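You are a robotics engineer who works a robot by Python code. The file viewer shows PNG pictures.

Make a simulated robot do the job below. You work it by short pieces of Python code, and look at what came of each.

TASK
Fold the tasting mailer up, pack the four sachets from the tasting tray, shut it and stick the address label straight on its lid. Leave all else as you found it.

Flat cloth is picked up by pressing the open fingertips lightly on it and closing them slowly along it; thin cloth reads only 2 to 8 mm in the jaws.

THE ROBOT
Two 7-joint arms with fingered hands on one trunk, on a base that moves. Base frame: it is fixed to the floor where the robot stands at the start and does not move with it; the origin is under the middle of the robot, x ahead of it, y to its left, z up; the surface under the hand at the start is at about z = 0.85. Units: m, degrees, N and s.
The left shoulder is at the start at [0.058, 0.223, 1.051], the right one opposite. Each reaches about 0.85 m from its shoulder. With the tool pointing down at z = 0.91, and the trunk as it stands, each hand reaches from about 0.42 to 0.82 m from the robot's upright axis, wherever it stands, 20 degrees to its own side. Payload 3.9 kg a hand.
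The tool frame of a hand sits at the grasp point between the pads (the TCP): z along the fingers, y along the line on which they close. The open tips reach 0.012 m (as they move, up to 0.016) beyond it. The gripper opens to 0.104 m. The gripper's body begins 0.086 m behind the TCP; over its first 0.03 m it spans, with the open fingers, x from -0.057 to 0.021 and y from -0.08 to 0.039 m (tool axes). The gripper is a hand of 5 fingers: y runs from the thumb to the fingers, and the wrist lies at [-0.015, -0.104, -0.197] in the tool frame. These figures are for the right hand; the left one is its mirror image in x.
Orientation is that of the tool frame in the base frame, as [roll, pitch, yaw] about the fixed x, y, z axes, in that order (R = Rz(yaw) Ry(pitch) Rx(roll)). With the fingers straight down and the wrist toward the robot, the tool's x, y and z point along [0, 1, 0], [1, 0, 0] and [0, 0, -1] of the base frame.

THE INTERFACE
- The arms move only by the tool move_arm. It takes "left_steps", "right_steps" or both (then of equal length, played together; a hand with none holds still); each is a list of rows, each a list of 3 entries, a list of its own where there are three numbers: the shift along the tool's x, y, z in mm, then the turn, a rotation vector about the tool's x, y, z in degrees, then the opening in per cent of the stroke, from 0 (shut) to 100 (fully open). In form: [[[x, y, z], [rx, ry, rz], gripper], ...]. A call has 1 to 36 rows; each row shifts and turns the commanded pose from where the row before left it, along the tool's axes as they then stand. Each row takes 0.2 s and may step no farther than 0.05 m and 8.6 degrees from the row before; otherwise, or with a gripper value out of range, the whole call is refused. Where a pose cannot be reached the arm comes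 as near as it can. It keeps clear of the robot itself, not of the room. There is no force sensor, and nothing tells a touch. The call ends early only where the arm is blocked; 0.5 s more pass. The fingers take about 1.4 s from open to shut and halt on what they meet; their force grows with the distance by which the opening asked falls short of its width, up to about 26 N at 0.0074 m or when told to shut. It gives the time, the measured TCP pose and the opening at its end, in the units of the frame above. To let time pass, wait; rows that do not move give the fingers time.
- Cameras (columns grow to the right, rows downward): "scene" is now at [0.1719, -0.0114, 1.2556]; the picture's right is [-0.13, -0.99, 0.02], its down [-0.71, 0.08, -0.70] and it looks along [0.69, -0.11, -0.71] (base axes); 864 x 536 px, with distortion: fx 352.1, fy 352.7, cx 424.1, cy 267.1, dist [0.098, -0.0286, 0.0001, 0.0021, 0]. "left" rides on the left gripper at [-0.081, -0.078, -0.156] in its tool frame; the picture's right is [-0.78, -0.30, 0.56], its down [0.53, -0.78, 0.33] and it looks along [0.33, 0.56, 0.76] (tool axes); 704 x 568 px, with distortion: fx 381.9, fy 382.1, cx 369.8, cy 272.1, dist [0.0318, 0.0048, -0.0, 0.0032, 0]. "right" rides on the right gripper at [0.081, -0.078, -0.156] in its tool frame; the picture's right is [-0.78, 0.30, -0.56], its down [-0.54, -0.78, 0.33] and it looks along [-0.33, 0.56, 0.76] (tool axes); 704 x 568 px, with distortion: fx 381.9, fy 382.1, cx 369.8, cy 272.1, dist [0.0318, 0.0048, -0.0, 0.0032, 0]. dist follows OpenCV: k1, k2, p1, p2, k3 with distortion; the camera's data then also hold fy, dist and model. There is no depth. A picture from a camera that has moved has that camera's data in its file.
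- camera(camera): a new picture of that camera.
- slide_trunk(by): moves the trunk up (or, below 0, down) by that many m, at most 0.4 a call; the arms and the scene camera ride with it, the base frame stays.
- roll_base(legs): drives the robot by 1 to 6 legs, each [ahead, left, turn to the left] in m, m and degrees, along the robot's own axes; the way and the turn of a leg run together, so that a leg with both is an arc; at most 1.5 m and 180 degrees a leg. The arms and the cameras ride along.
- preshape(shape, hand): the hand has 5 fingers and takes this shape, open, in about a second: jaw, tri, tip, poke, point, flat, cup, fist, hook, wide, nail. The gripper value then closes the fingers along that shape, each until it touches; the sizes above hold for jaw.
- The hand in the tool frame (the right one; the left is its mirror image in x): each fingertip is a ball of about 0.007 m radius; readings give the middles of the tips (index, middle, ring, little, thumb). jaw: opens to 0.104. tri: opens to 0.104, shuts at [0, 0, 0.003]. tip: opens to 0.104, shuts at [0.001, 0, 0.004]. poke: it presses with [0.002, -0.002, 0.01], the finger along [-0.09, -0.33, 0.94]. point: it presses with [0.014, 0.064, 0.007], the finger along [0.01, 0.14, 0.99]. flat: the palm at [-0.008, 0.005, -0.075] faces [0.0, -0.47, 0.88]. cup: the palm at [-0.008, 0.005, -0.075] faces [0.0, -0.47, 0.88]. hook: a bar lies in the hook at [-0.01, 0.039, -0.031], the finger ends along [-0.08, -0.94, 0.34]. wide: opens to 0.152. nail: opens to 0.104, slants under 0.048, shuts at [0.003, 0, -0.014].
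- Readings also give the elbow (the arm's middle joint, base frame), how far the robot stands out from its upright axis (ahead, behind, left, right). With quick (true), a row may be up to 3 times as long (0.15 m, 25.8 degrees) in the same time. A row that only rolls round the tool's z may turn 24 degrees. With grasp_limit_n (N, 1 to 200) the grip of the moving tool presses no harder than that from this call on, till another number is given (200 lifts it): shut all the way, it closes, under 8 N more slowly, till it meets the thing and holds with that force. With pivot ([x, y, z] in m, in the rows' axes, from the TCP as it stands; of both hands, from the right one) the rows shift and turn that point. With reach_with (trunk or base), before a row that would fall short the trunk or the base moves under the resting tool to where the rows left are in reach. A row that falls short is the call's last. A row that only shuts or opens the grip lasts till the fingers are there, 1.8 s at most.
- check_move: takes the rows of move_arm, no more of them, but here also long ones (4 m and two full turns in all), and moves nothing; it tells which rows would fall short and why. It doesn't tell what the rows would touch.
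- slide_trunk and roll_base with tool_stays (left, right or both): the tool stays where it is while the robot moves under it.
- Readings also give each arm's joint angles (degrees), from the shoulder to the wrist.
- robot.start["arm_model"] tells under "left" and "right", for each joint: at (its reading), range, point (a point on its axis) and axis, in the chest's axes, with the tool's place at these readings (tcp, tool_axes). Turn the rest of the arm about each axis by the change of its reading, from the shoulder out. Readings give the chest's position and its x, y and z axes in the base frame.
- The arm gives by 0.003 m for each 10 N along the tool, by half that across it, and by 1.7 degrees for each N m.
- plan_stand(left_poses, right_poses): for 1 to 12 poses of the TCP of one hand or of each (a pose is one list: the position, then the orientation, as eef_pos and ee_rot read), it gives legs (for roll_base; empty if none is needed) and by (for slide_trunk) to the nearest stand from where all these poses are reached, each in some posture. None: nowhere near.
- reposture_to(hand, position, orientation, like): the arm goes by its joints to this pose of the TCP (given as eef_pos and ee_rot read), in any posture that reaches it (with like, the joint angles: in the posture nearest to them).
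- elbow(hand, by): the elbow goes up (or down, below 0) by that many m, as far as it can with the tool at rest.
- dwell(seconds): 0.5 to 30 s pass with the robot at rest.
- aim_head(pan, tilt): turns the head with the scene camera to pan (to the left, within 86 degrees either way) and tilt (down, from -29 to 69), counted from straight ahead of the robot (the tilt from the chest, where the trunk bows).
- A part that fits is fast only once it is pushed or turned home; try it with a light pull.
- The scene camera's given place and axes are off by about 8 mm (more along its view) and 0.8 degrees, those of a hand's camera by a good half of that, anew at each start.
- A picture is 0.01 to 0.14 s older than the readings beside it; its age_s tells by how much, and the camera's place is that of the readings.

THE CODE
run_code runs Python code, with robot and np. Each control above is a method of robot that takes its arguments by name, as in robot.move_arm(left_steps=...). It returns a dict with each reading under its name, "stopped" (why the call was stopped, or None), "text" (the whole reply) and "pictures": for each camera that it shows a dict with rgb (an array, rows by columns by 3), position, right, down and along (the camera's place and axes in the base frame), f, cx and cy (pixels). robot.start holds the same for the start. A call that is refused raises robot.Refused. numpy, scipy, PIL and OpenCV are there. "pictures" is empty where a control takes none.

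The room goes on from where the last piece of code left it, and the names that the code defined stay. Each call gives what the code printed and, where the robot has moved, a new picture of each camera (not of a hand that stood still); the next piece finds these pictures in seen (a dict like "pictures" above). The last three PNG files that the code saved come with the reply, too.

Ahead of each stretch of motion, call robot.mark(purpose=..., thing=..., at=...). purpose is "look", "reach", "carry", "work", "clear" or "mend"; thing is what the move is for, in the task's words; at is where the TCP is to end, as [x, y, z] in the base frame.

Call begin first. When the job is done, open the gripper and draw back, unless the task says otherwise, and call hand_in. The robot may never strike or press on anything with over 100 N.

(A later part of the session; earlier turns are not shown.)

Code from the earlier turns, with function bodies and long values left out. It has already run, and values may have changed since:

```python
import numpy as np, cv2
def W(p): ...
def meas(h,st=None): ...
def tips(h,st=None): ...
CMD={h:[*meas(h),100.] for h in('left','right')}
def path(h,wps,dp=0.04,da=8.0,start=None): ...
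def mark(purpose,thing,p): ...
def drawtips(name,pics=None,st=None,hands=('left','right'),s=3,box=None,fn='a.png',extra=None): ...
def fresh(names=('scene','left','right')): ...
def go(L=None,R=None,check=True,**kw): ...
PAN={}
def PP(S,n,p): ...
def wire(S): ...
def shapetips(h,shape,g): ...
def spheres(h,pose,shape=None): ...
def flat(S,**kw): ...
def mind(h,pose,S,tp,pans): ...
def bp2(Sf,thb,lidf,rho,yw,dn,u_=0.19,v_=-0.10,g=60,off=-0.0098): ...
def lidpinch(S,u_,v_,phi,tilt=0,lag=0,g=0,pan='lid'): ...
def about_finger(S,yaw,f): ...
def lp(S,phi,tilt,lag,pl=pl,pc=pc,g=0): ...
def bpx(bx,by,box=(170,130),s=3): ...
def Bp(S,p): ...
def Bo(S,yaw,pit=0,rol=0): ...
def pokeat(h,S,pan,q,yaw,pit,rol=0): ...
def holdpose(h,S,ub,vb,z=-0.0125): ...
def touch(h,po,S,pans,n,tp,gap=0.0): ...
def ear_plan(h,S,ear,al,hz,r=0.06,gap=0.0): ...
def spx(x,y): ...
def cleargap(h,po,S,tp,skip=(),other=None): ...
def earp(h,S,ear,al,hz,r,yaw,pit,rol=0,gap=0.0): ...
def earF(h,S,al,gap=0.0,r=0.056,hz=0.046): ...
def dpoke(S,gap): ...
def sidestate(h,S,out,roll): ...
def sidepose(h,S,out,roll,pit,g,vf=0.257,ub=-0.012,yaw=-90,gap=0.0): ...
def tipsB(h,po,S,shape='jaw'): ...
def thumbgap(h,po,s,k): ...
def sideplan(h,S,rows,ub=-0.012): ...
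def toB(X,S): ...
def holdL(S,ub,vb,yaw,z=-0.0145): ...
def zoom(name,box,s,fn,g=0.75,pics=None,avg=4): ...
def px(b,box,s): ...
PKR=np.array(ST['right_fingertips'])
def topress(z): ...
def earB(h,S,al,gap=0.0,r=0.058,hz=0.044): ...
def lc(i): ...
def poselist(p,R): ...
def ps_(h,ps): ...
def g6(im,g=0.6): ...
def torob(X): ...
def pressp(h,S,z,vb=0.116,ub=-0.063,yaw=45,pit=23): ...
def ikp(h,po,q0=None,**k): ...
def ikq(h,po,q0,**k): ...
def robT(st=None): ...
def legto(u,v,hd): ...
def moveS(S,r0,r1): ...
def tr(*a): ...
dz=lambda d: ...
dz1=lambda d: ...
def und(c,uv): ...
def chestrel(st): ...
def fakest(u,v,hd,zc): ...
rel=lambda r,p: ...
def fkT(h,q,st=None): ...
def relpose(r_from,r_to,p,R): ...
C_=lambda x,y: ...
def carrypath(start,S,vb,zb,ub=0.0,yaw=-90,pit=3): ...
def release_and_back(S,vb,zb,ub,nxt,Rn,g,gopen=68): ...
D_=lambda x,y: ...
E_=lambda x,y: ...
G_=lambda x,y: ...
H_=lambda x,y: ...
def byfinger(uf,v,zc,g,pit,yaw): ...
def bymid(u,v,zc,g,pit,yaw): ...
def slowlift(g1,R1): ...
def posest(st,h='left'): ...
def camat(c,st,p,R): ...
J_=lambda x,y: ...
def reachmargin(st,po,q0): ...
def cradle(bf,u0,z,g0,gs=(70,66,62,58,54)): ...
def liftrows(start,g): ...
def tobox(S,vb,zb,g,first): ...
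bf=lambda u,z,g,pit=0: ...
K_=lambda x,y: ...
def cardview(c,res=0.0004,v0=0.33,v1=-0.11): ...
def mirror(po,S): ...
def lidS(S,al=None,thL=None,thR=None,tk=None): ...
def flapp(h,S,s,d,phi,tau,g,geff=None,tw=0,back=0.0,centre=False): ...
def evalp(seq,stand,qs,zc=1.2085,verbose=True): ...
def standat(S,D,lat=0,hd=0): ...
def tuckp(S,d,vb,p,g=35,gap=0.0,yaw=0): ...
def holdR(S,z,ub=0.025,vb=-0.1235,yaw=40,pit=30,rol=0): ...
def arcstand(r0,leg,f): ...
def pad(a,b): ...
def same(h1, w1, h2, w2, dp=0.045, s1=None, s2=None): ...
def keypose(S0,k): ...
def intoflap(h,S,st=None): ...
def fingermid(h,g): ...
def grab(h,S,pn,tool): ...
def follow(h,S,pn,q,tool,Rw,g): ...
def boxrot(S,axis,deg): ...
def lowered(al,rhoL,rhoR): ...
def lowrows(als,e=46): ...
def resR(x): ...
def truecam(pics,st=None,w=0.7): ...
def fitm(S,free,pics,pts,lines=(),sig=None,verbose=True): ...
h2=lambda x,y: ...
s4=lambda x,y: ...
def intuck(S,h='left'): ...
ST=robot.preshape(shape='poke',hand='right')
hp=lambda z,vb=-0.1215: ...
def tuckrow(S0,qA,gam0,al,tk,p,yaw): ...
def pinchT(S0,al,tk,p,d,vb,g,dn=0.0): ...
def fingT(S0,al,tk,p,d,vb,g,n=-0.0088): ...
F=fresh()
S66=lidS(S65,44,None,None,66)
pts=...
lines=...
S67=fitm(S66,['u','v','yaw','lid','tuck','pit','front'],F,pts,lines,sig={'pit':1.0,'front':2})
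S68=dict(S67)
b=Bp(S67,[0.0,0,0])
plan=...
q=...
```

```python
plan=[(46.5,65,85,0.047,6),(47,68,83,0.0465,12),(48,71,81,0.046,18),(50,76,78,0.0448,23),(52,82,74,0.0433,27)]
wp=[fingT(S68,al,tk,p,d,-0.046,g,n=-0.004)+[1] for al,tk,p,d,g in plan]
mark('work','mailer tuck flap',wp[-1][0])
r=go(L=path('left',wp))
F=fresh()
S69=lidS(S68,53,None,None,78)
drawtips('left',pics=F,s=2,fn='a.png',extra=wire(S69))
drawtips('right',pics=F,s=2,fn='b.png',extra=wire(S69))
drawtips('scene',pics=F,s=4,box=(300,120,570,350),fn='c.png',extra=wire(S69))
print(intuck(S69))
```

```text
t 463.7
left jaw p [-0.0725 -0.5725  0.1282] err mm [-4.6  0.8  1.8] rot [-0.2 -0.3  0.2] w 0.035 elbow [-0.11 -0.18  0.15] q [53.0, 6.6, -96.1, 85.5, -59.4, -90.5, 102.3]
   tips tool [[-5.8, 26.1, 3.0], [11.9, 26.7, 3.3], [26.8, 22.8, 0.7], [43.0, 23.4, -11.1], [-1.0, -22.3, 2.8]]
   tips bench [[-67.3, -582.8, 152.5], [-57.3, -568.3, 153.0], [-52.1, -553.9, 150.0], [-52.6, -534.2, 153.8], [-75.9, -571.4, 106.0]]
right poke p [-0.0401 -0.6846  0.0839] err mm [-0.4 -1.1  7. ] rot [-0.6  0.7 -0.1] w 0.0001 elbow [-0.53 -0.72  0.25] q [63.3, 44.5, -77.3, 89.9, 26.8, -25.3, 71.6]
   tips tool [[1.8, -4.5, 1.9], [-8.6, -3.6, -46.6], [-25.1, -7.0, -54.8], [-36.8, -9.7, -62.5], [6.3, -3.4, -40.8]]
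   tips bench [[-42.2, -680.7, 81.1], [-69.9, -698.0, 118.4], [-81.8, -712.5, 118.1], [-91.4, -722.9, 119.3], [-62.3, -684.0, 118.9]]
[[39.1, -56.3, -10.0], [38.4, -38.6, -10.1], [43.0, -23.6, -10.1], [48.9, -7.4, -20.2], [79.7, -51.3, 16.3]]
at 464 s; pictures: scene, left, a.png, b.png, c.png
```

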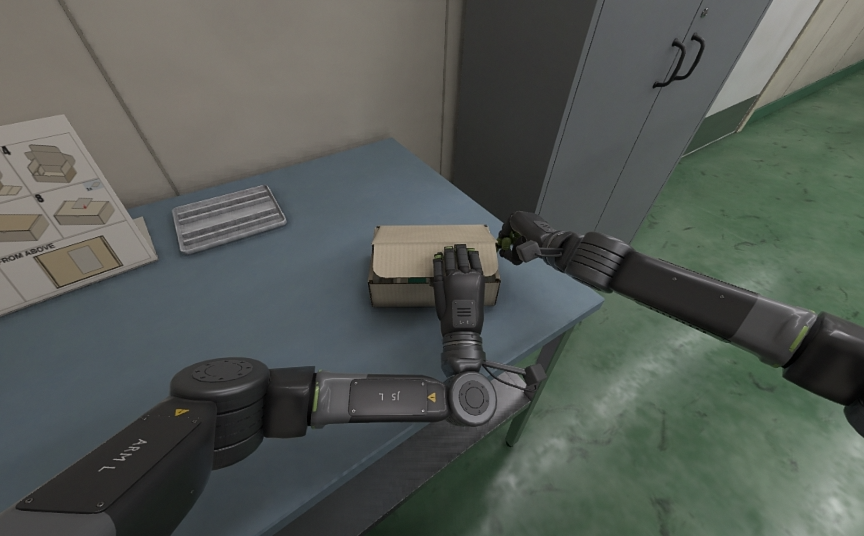

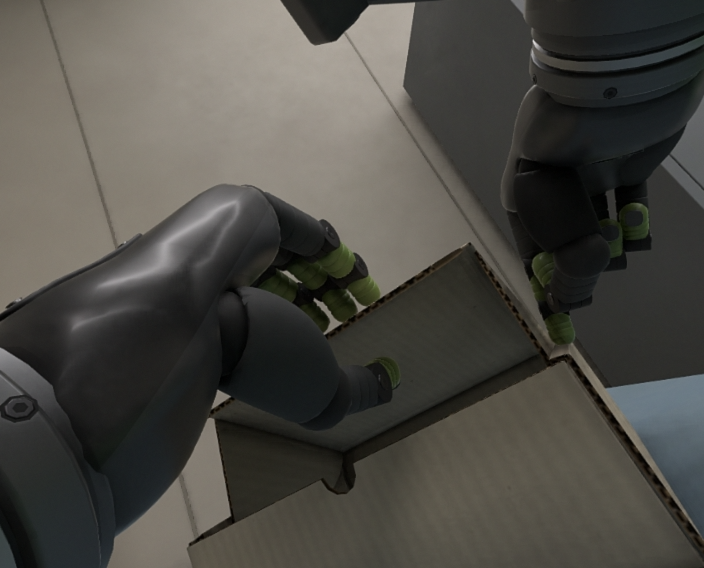

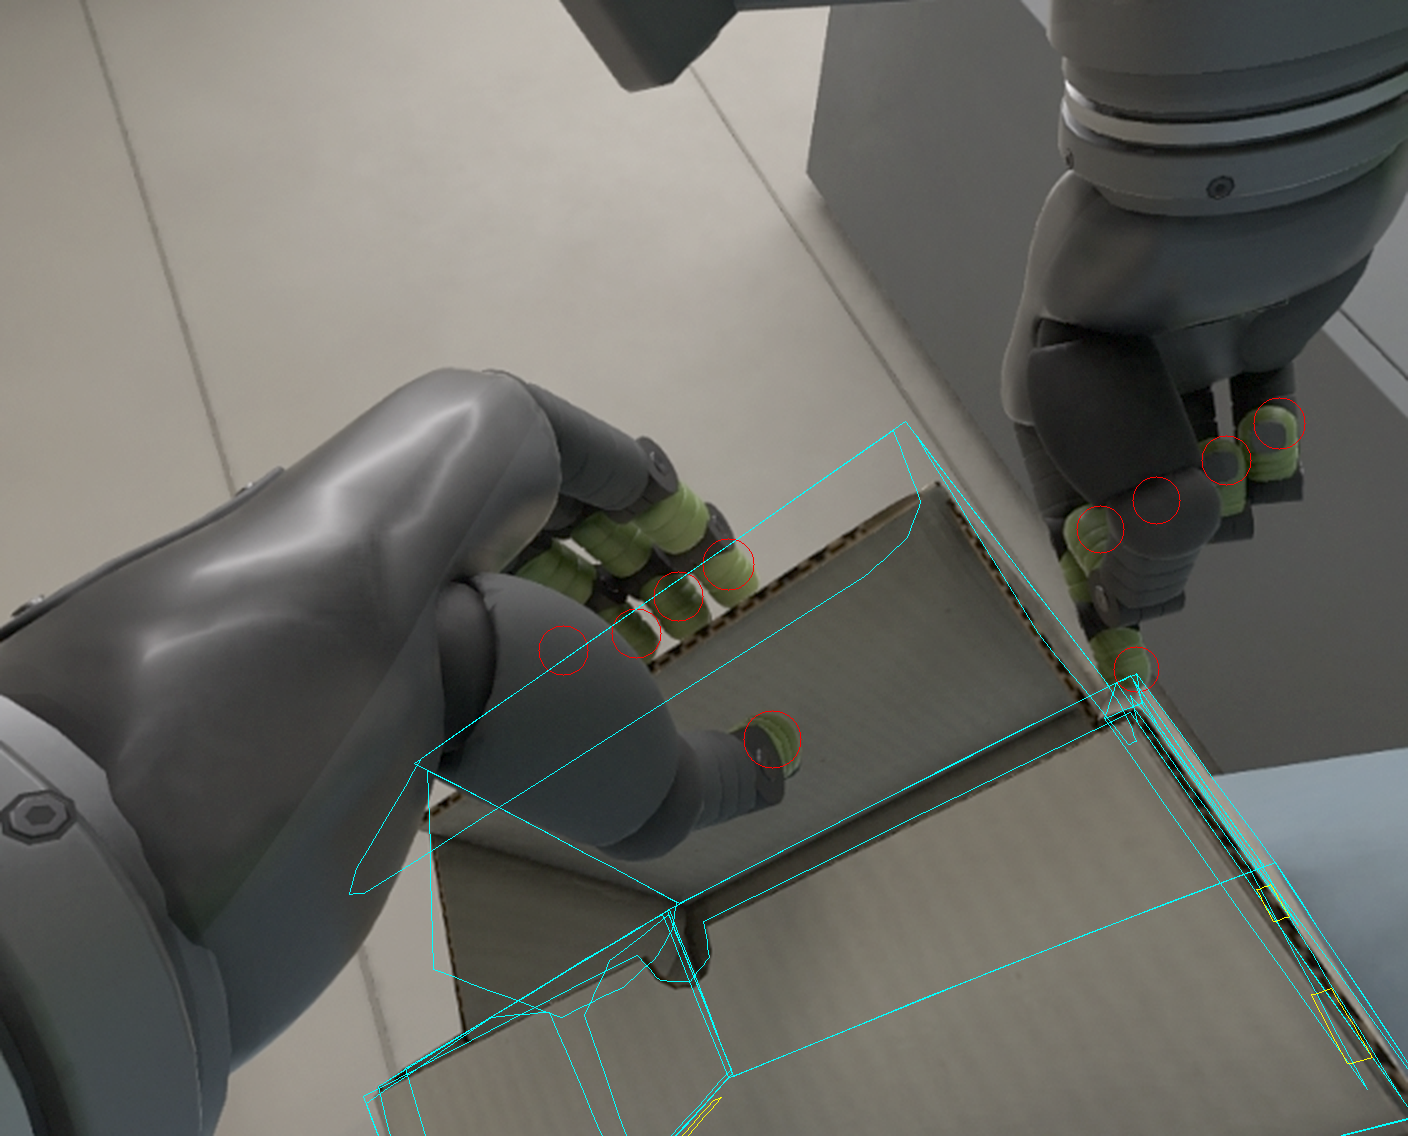

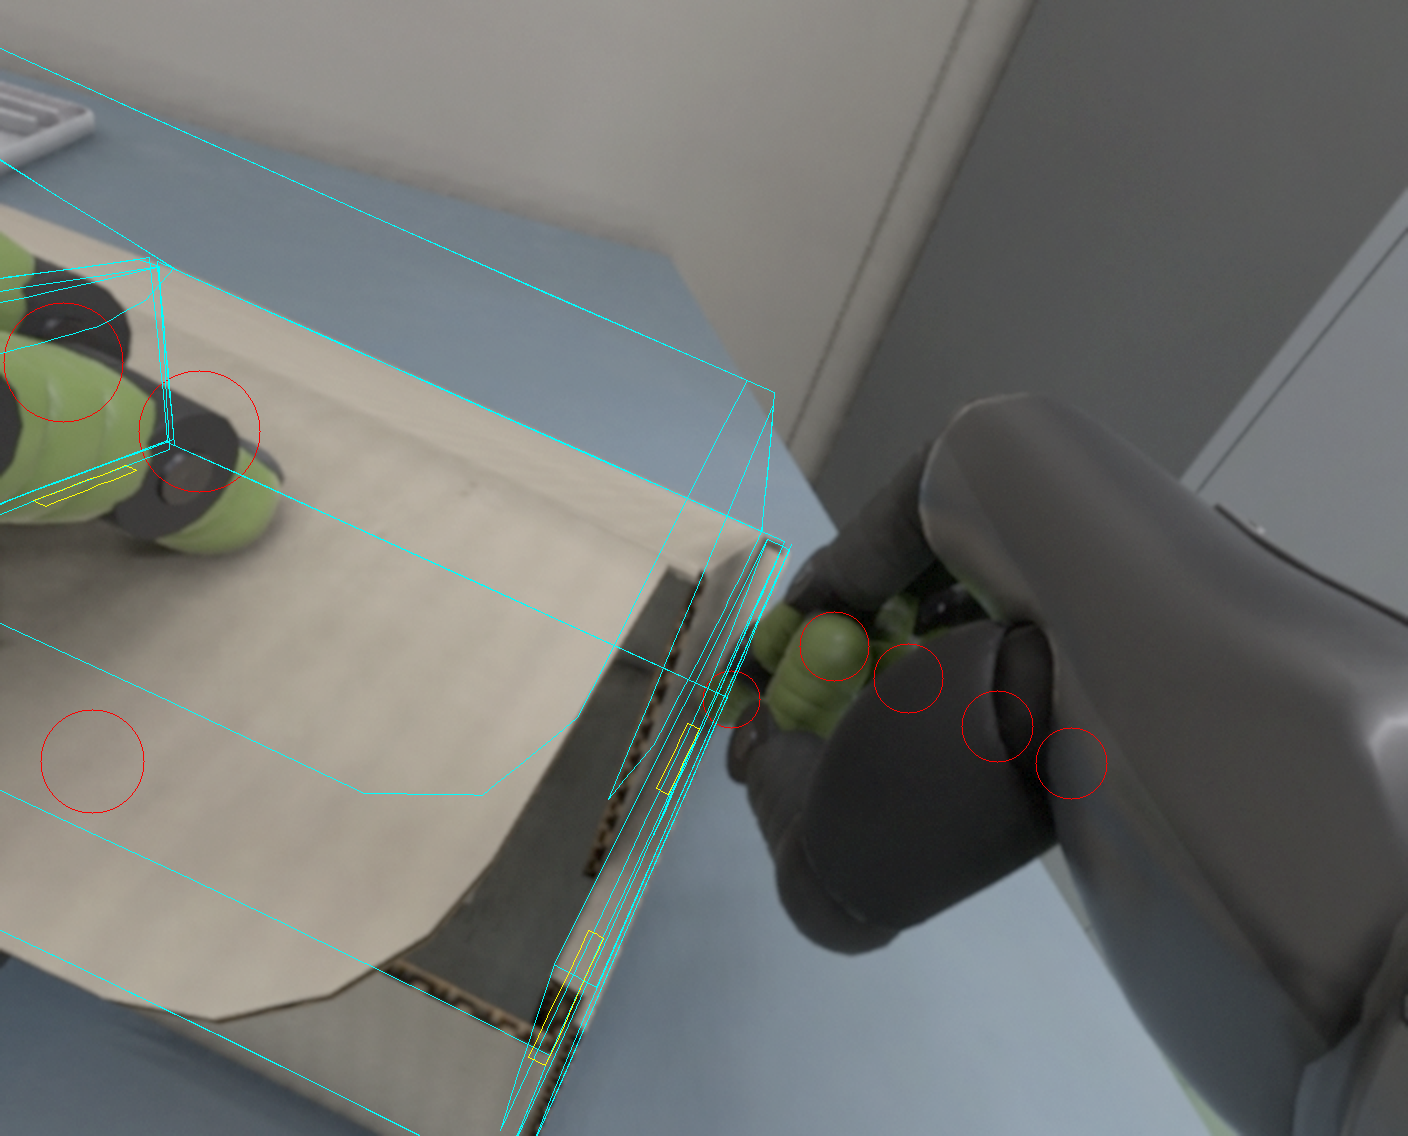

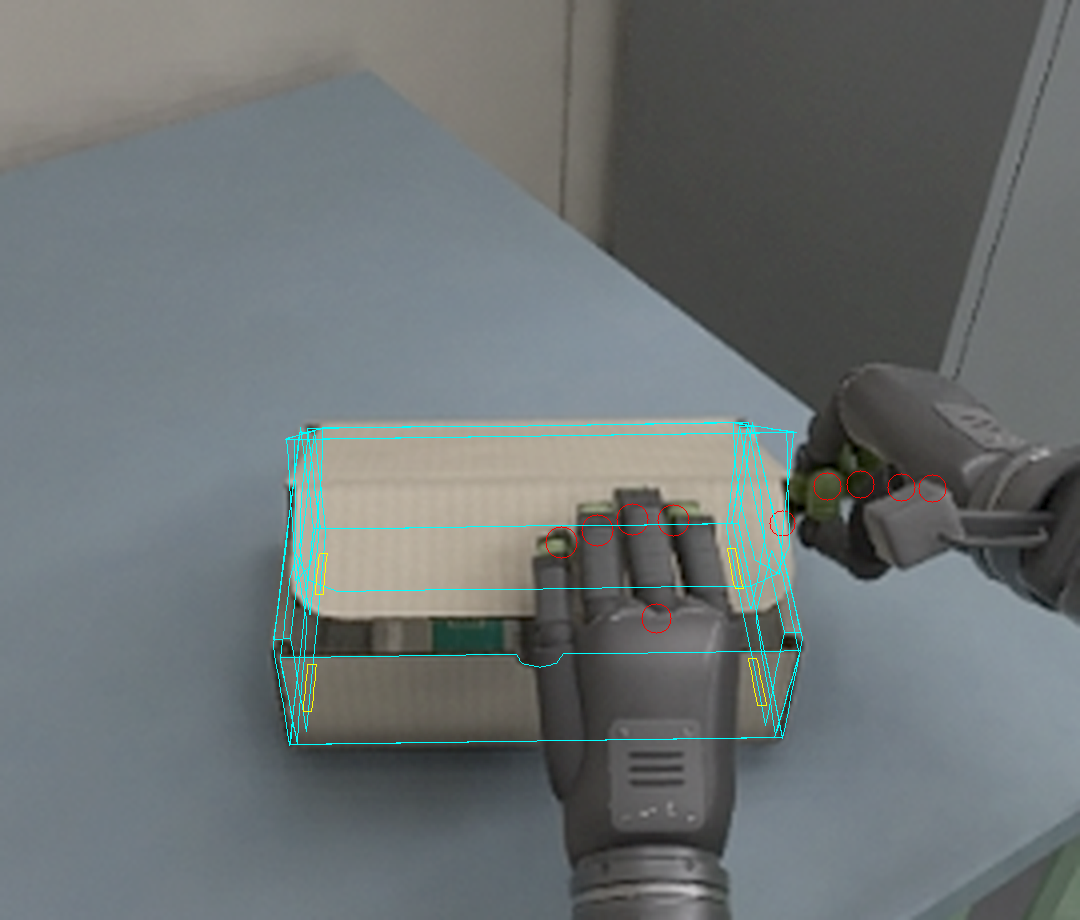

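```python
pts=[('scene','front',[-0.0797,0.1205,0],s4(292,746)),('scene','front',[-0.0797,-0.1205,0],s4(779,740)),
('scene','lid',[0.309,0.112,0],s4(287,484)),('scene','lid',[0.1545,0.112,0],s4(313,424)),('scene','lid',[0.1545,-0.112,0],s4(741,418)),
('right','front',[-0.1546,-0.1205,0],h2(545,1048)),('right','lid',[0.309,-0.112,0],h2(703,572)),
('left','lid',[0.309,-0.112,0.002],h2(938,485))]
lines=[('scene','tuck',[0.376,-0.09,0],[0.376,0.09,0],s4(400,617)),('scene','tuck',[0.376,-0.09,0],[0.376,0.09,0],s4(500,616)),
('right','tuck',[0.376,-0.09,0],[0.376,0.09,0],h2(0,948)),('right','tuck',[0.376,-0.09,0],[0.376,0.09,0],h2(100,994)),
('left','tuck',[0.376,-0.09,0.001],[0.376,0.09,0.001],h2(800,568)),('left','tuck',[0.376,-0.09,0.001],[0.376,0.09,0.001],h2(680,650))]
S70=fitm(lidS(S68,62,None,None,48),['u','v','yaw','lid','tuck','front','back'],F,pts,lines,sig={'back':1.0,'front':2})
print(intuck(S70))
print(np.round(toB(W(np.array(tips('right'))),S70)*1000,1))
print(np.round(toB(W(np.array(tips('left'))),S70)*1000,1))
oth=spheres('right',meas('right'))
for vb in (-0.046,-0.06,-0.068,-0.075):
  for al,tk,p in((48,22,82),(42,78,88),(60,100,62)):
    po=fingT(S68,al,tk,p,0.05,vb,10)
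    X,r_,n_=spheres('left',po,'jaw'); X2,r2,n2=oth
    D=np.linalg.norm(X[:,None]-X2[None],axis=2)-r_[:,None]-r2[None]; i,j=np.unravel_index(D.argmin(),D.shape)
    print(vb,al,tk,round(D[i,j]*1000),n_[i],n2[j],np.round(ikq('left',po,ST['left_joint angles'])[0]))
```

```text
[1.4, -2.4, -1.3, -0.5, 0.6, 1.6, 4.2, -0.8, -0.7, 0.8, 0.9, 0.6, -2.6, -3.5, 0.7, -2.0, 1.7, 2.0, -1.3, 0.9, -0.4, -1.3]
{'u': (0.0316, 1.2), 'v': (-0.5813, 1.3), 'yaw': (-34.1, 0.5), 'lid': (64.1, 1.2), 'tuck': (42.3, 1.4), 'front': (84.1, 1.1), 'back': (88.9, 1.0)}
[[22.4, -56.8, -11.0], [22.1, -39.1, -11.5], [26.6, -24.2, -9.5], [36.6, -8.2, -16.3], [47.6, -52.1, 30.3]]
[[  -5.3 -123.8   81.1]
 [ -18.5 -153.6  118.4]
 [ -20.2 -172.2  118.1]
 [ -22.3 -186.3  119.3]
 [ -20.  -137.7  118.9]]
[[-81.  -56.8 152.5]
 [-80.8 -39.1 153. ]
 [-84.6 -24.3 150. ]
 [-96.1  -8.3 153.8]
 [-94.4 -52.1 106. ]]
-0.046 48 22 27 palm camera [ 47.   7. -81.  89. -73. -80.  95.]
-0.046 42 78 34 palm camera [ 47.   5. -86.  77. -80. -84. 107.]
-0.046 60 100 49 palm camera [ 46.   7. -85.  89. -53. -83.  94.]
-0.06 48 22 13 palm camera [ 50.   5. -85.  86. -70. -84.  96.]
-0.06 42 78 22 palm camera [ 47.   2. -86.  74. -80. -84. 107.]
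-0.06 60 100 39 palm camera [ 46.   5. -85.  87. -54. -82.  94.]
-0.068 48 22 6 palm camera [ 48.   3. -84.  85. -72. -82.  96.]
-0.068 42 78 15 palm camera [ 48.   1. -88.  73. -79. -85. 107.]
-0.068 60 100 33 palm camera [ 47.   4. -86.  85. -53. -83.  94.]
-0.075 48 22 -1 palm camera [ 50.   2. -85.  84. -71. -84.  96.]
-0.075 42 78 9 palm camera [ 48.  -0. -88.  71. -79. -85. 107.]
-0.075 60 100 29 palm camera [ 44.   2. -82.  84. -56. -81.  92.]
at 464 s; pictures: none, as the robot has not moved
```

```python
S71=dict(S70); S71['back']=89.5
wp=[fingT(S71,57,33,78,0.038,-0.049,28,n=-0.008)+[2],fingT(S71,49,22,82,0.057,-0.056,28,n=-0.0095)+[3]]
for w in wp: print(np.round(toB(W(w[0]+w[1]@fingermid('left',28)),S71)*1000,1))
mark('mend','mailer tuck flap',wp[-1][0])
r=go(L=path('left',wp))
F=fresh()
S72=lidS(S71,51,None,None,20)
drawtips('left',pics=F,s=2,fn='a.png',extra=wire(S72))
drawtips('right',pics=F,s=2,fn='b.png',extra=wire(S72))
drawtips('scene',pics=F,s=4,box=(300,120,570,350),fn='c.png',extra=wire(S72))
print(intuck(S72))
```

```text
[-87.2 -49.  169.8]
[-87.1 -56.  206.5]
t 466.7
left jaw p [-0.078  -0.5757  0.1863] err mm [1.  1.3 0.6] rot [ 0.2 -0.1  0. ] w 0.0294 elbow [-0.1  -0.18  0.17] q [56.9, 6.9, -96.0, 89.1, -63.3, -91.7, 99.8]
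   tips tool [[-6.1, 21.1, 3.6], [10.6, 21.6, 3.9], [26.9, 21.6, 0.1], [43.0, 23.4, -11.1], [-1.0, -22.3, 2.8]]
   tips bench [[-76.0, -584.5, 206.7], [-66.3, -570.9, 207.1], [-60.2, -555.3, 207.7], [-60.1, -535.9, 211.0], [-78.9, -576.3, 163.8]]
right poke p [-0.0373 -0.6858  0.083 ] err mm [ 2.4 -2.3  6.1] rot [-0.6  0.5  0. ] w 0.0001 elbow [-0.53 -0.72  0.25] q [63.2, 44.4, -77.2, 89.8, 26.5, -25.3, 71.7]
   tips tool [[0.9, 4.3, 4.7], [-8.6, -3.6, -46.6], [-25.1, -7.0, -54.8], [-36.8, -9.7, -62.5], [6.8, -3.1, -41.2]]
   tips bench [[-31.2, -686.1, 81.2], [-67.0, -699.1, 117.6], [-79.0, -713.5, 117.3], [-88.6, -723.9, 118.6], [-59.2, -684.8, 118.7]]
[[55.3, -63.0, -14.6], [55.1, -46.3, -15.2], [58.7, -30.0, -14.5], [70.0, -13.9, -14.2], [47.9, -57.9, 28.1]]
at 467 s; pictures: scene, left, a.png, b.png, c.png
```

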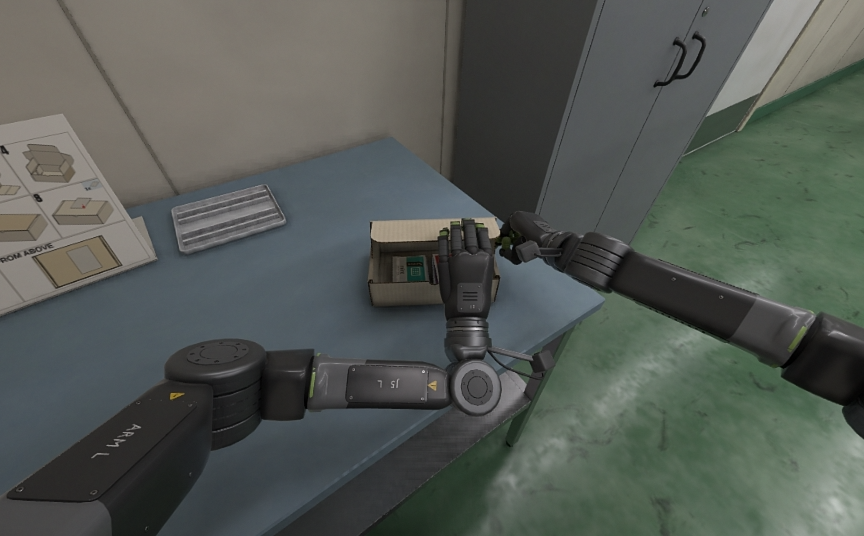

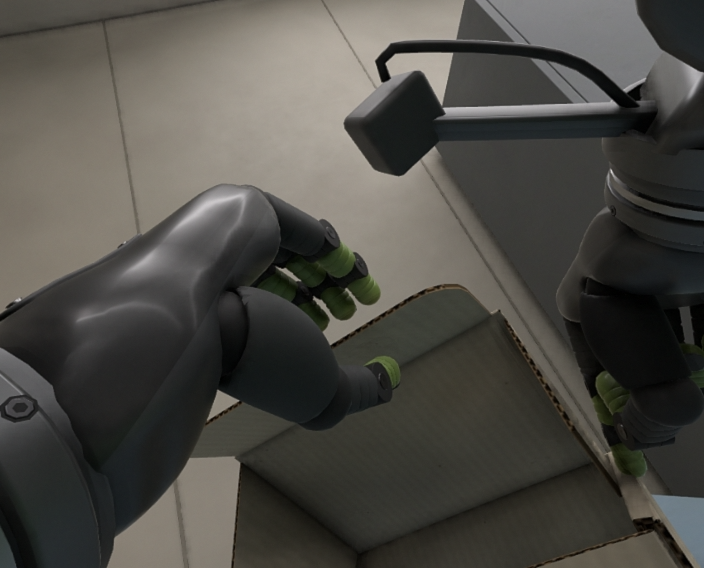

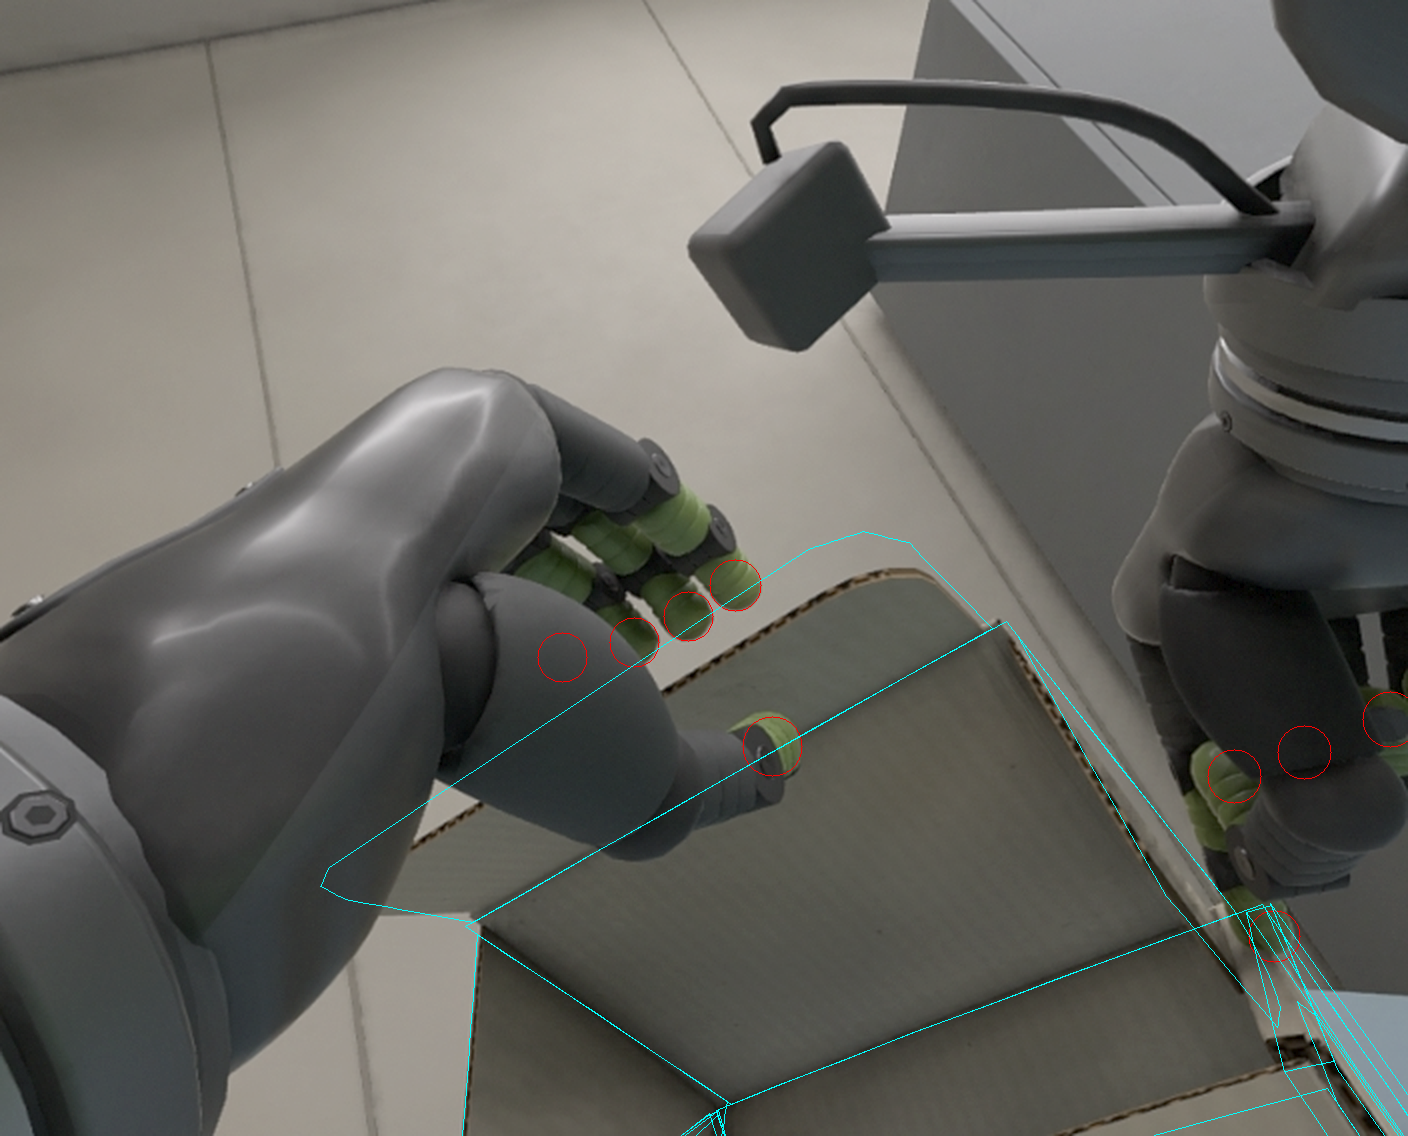

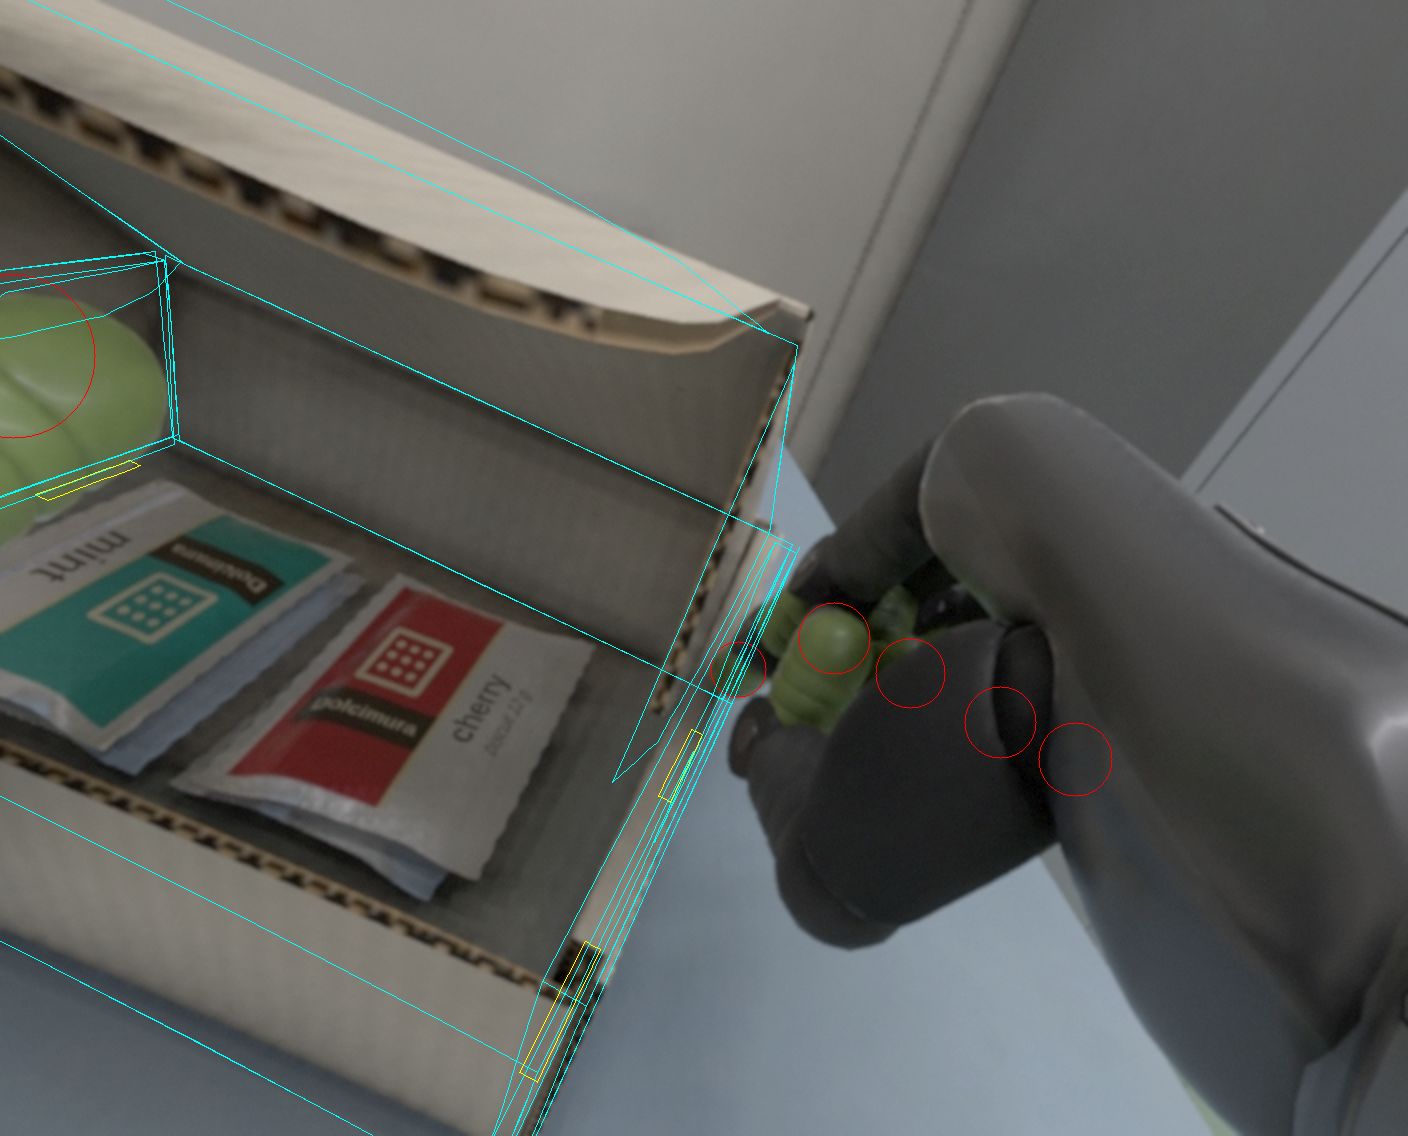

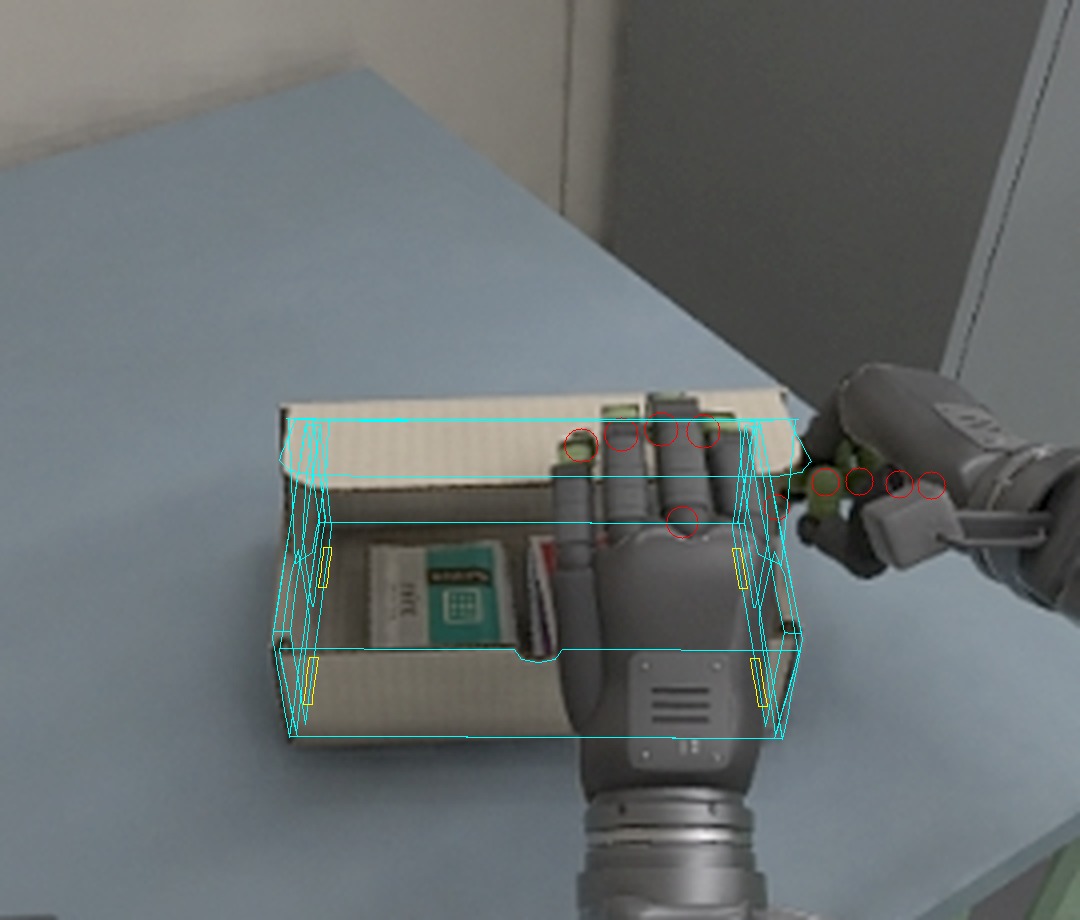

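```python
zoom('scene',(300,120,570,350),4,'a.png',avg=6)
zoom('right',(0,0,704,568),2,'b.png')
zoom('left',(450,300,704,568),5,'c.png')
```

```text
at 467 s; pictures: a.png, b.png, c.png
```

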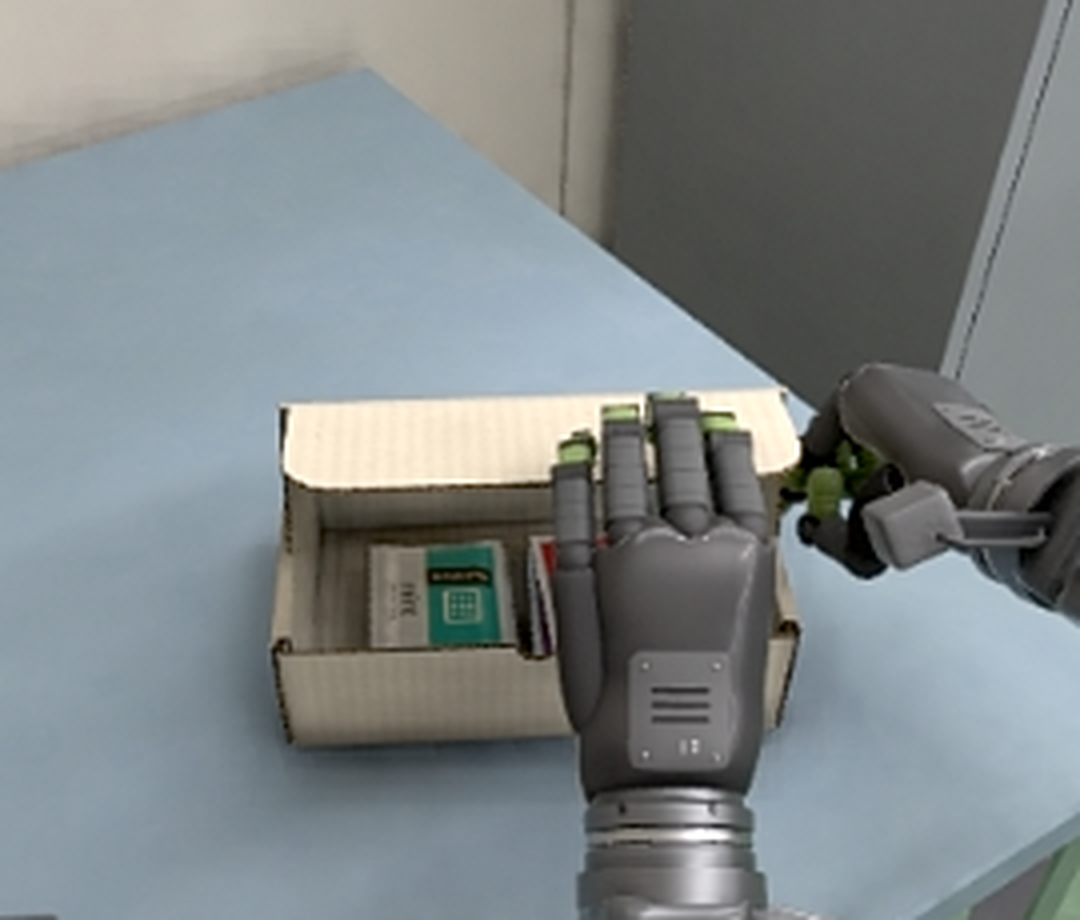

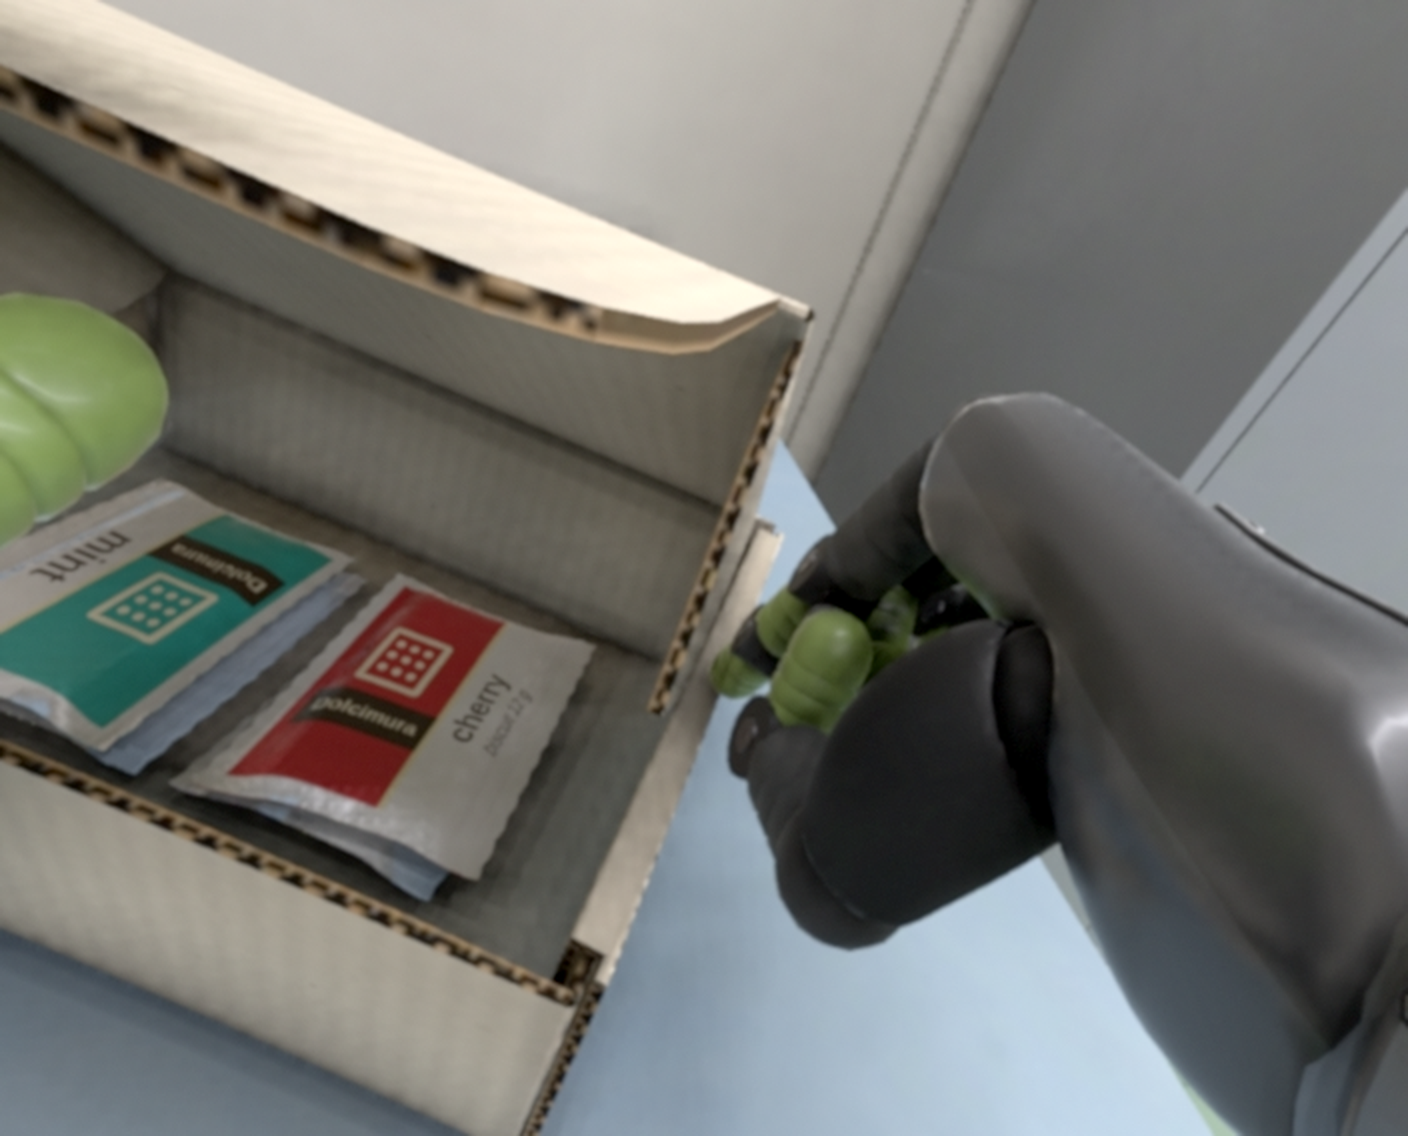

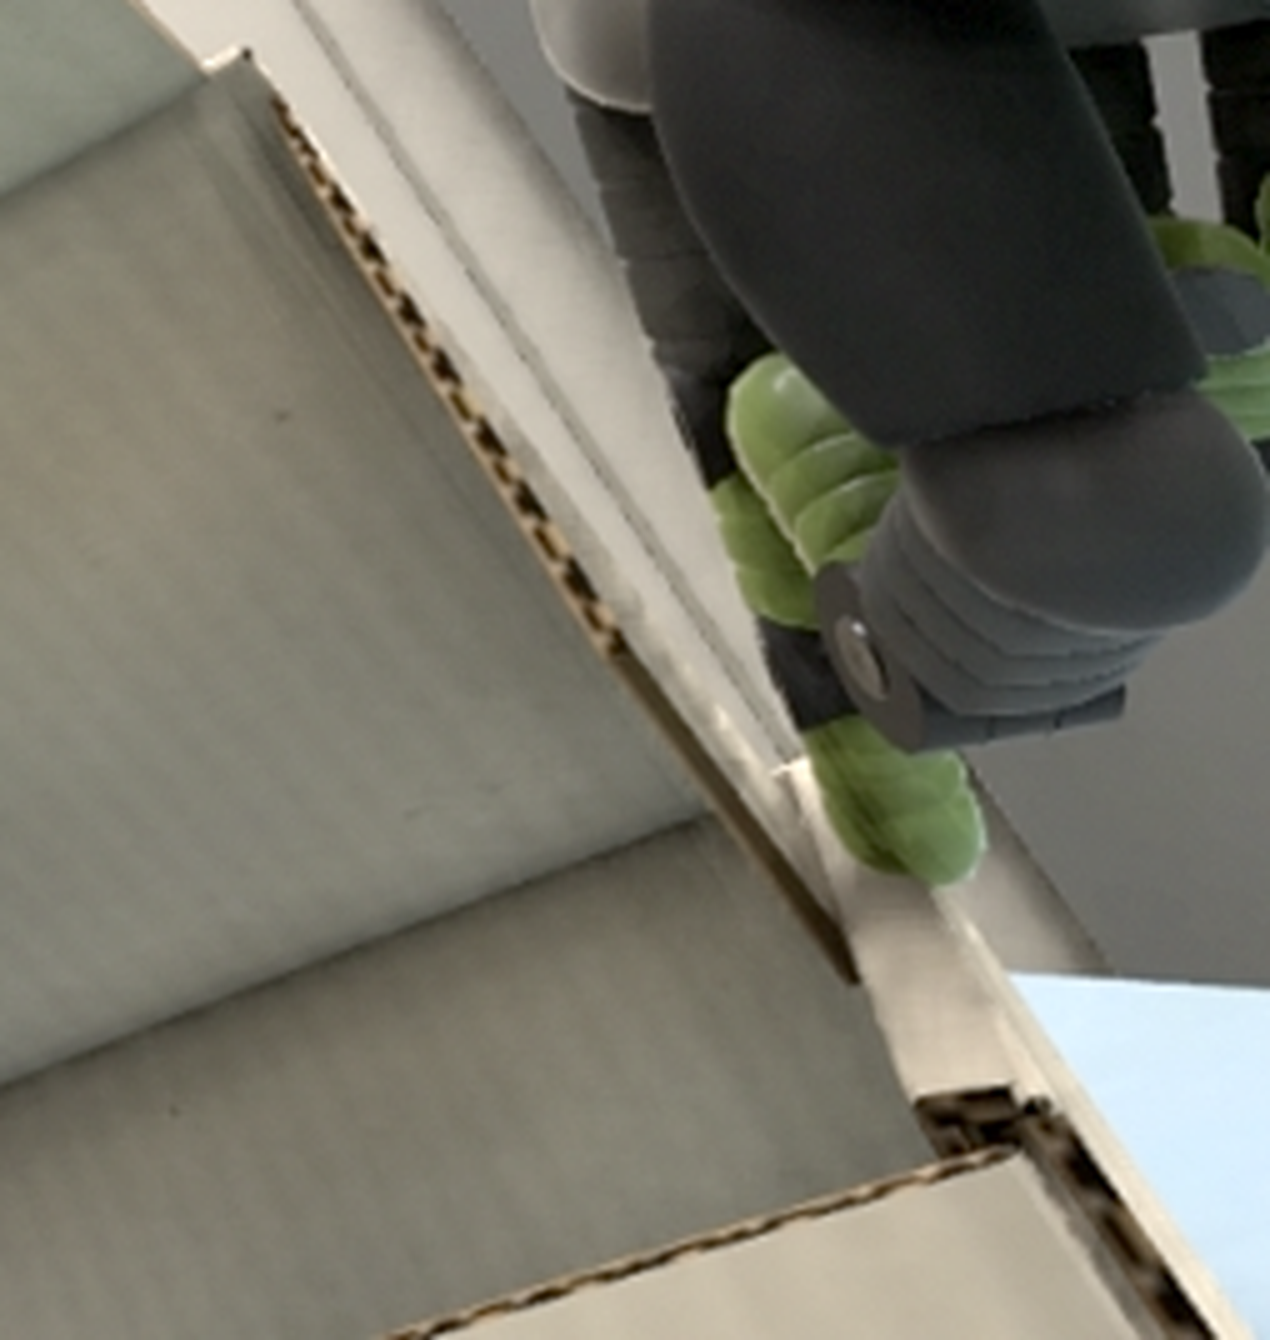

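```python
pts=[('scene','front',[-0.0797,0.1205,0],s4(292,744)),('scene','front',[-0.0797,-0.1205,0],s4(776,728)),
('scene','front',[-0.1546,0.1205,0],s4(282,655)),('scene','front',[-0.1546,-0.1205,0],s4(794,638)),
('scene','lid',[0.309,0.112,0],s4(280,405)),('scene','lid',[0.309,-0.112,0],s4(786,387)),
('right','front',[-0.1546,-0.1205,0],h2(572,1003)),('right','lid',[0.309,-0.112,0],h2(814,310)),('right','stripR',[0.0765,-0.1987,0],h2(779,534)),
('left','lid',[0.309,-0.112,0.002],h2(999,621)),('left','lid',[0.309,0.112,0.002],h2(468,918)),('left','front',[-0.1546,-0.1205,0],(450+1020/5-.4,300+1155/5-.4))]
lines=[('scene','tuck',[0.376,-0.09,0],[0.376,0.09,0],s4(400,484)),('scene','tuck',[0.376,-0.09,0],[0.376,0.09,0],s4(500,481)),
('right','front',[-0.1546,-0.12,0],[-0.1546,0.12,0],h2(0,758)),('right','tuck',[0.376,-0.09,0],[0.376,0.09,0],h2(200,146)),('right','tuck',[0.376,-0.09,0],[0.376,0.09,0],h2(450,254)),
('left','tuck',[0.376,-0.09,0.001],[0.376,0.09,0.001],h2(800,610)),('left','tuck',[0.376,-0.09,0.001],[0.376,0.09,0.001],h2(450,823))]
S73=fitm(lidS(S71,49,None,None,33),['u','v','yaw','lid','tuck','front','back'],F,pts,lines,sig={'back':1.0,'front':2})
print(intuck(S73))
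print(np.round(toB(W(np.array(tips('right'))),S73)*1000,1))
print(np.round(toB(W(np.array(tips('left'))),S73)*1000,1))
print('cmd R finger',np.round(toB(W(CMD['right'][0]+CMD['right'][1]@PKR[0]),S73)*1000,1),PKR[0])
drawtips('left',pics=F,s=2,fn='a.png',extra=wire(S73))
drawtips('right',pics=F,s=2,fn='b.png',extra=wire(S73))
drawtips('scene',pics=F,s=4,box=(300,120,570,350),fn='c.png',extra=wire(S73))
```

```text
[1.1, -0.7, -1.0, -0.4, -0.7, -1.1, 0.6, -0.7, 0.2, 0.7, 1.2, 1.8, -1.8, 1.6, -1.5, -9.3, 1.1, -0.5, 1.3, 0.2, -3.2, 1.2, 5.3, 2.2, 1.6, 1.7, -2.3, -1.2, -0.7, 2.3, 2.2]
{'u': (0.0357, 1.1), 'v': (-0.5795, 0.9), 'yaw': (-31.6, 0.3), 'lid': (50.2, 1.1), 'tuck': (33.5, 1.2), 'front': (85.3, 1.0), 'back': (88.7, 1.0)}
[[60.6, -62.7, -19.8], [59.5, -46.1, -20.4], [62.6, -29.6, -20.6], [73.0, -13.0, -22.6], [61.7, -57.3, 23.5]]
[[  -1.2 -125.8   81.2]
 [ -24.9 -155.7  117.6]
 [ -27.6 -174.2  117.3]
 [ -30.3 -188.2  118.6]
 [ -25.8 -139.4  118.7]]
[[ -92.6  -62.7  206.7]
 [ -91.4  -46.1  207.1]
 [ -94.4  -29.6  207.7]
 [-104.5  -13.   211. ]
 [ -99.3  -57.3  163.8]]
cmd R finger [  -9.6 -124.5   75.5] [ 0.0028 -0.0001  0.0027]
at 467 s; pictures: a.png, b.png, c.png
```

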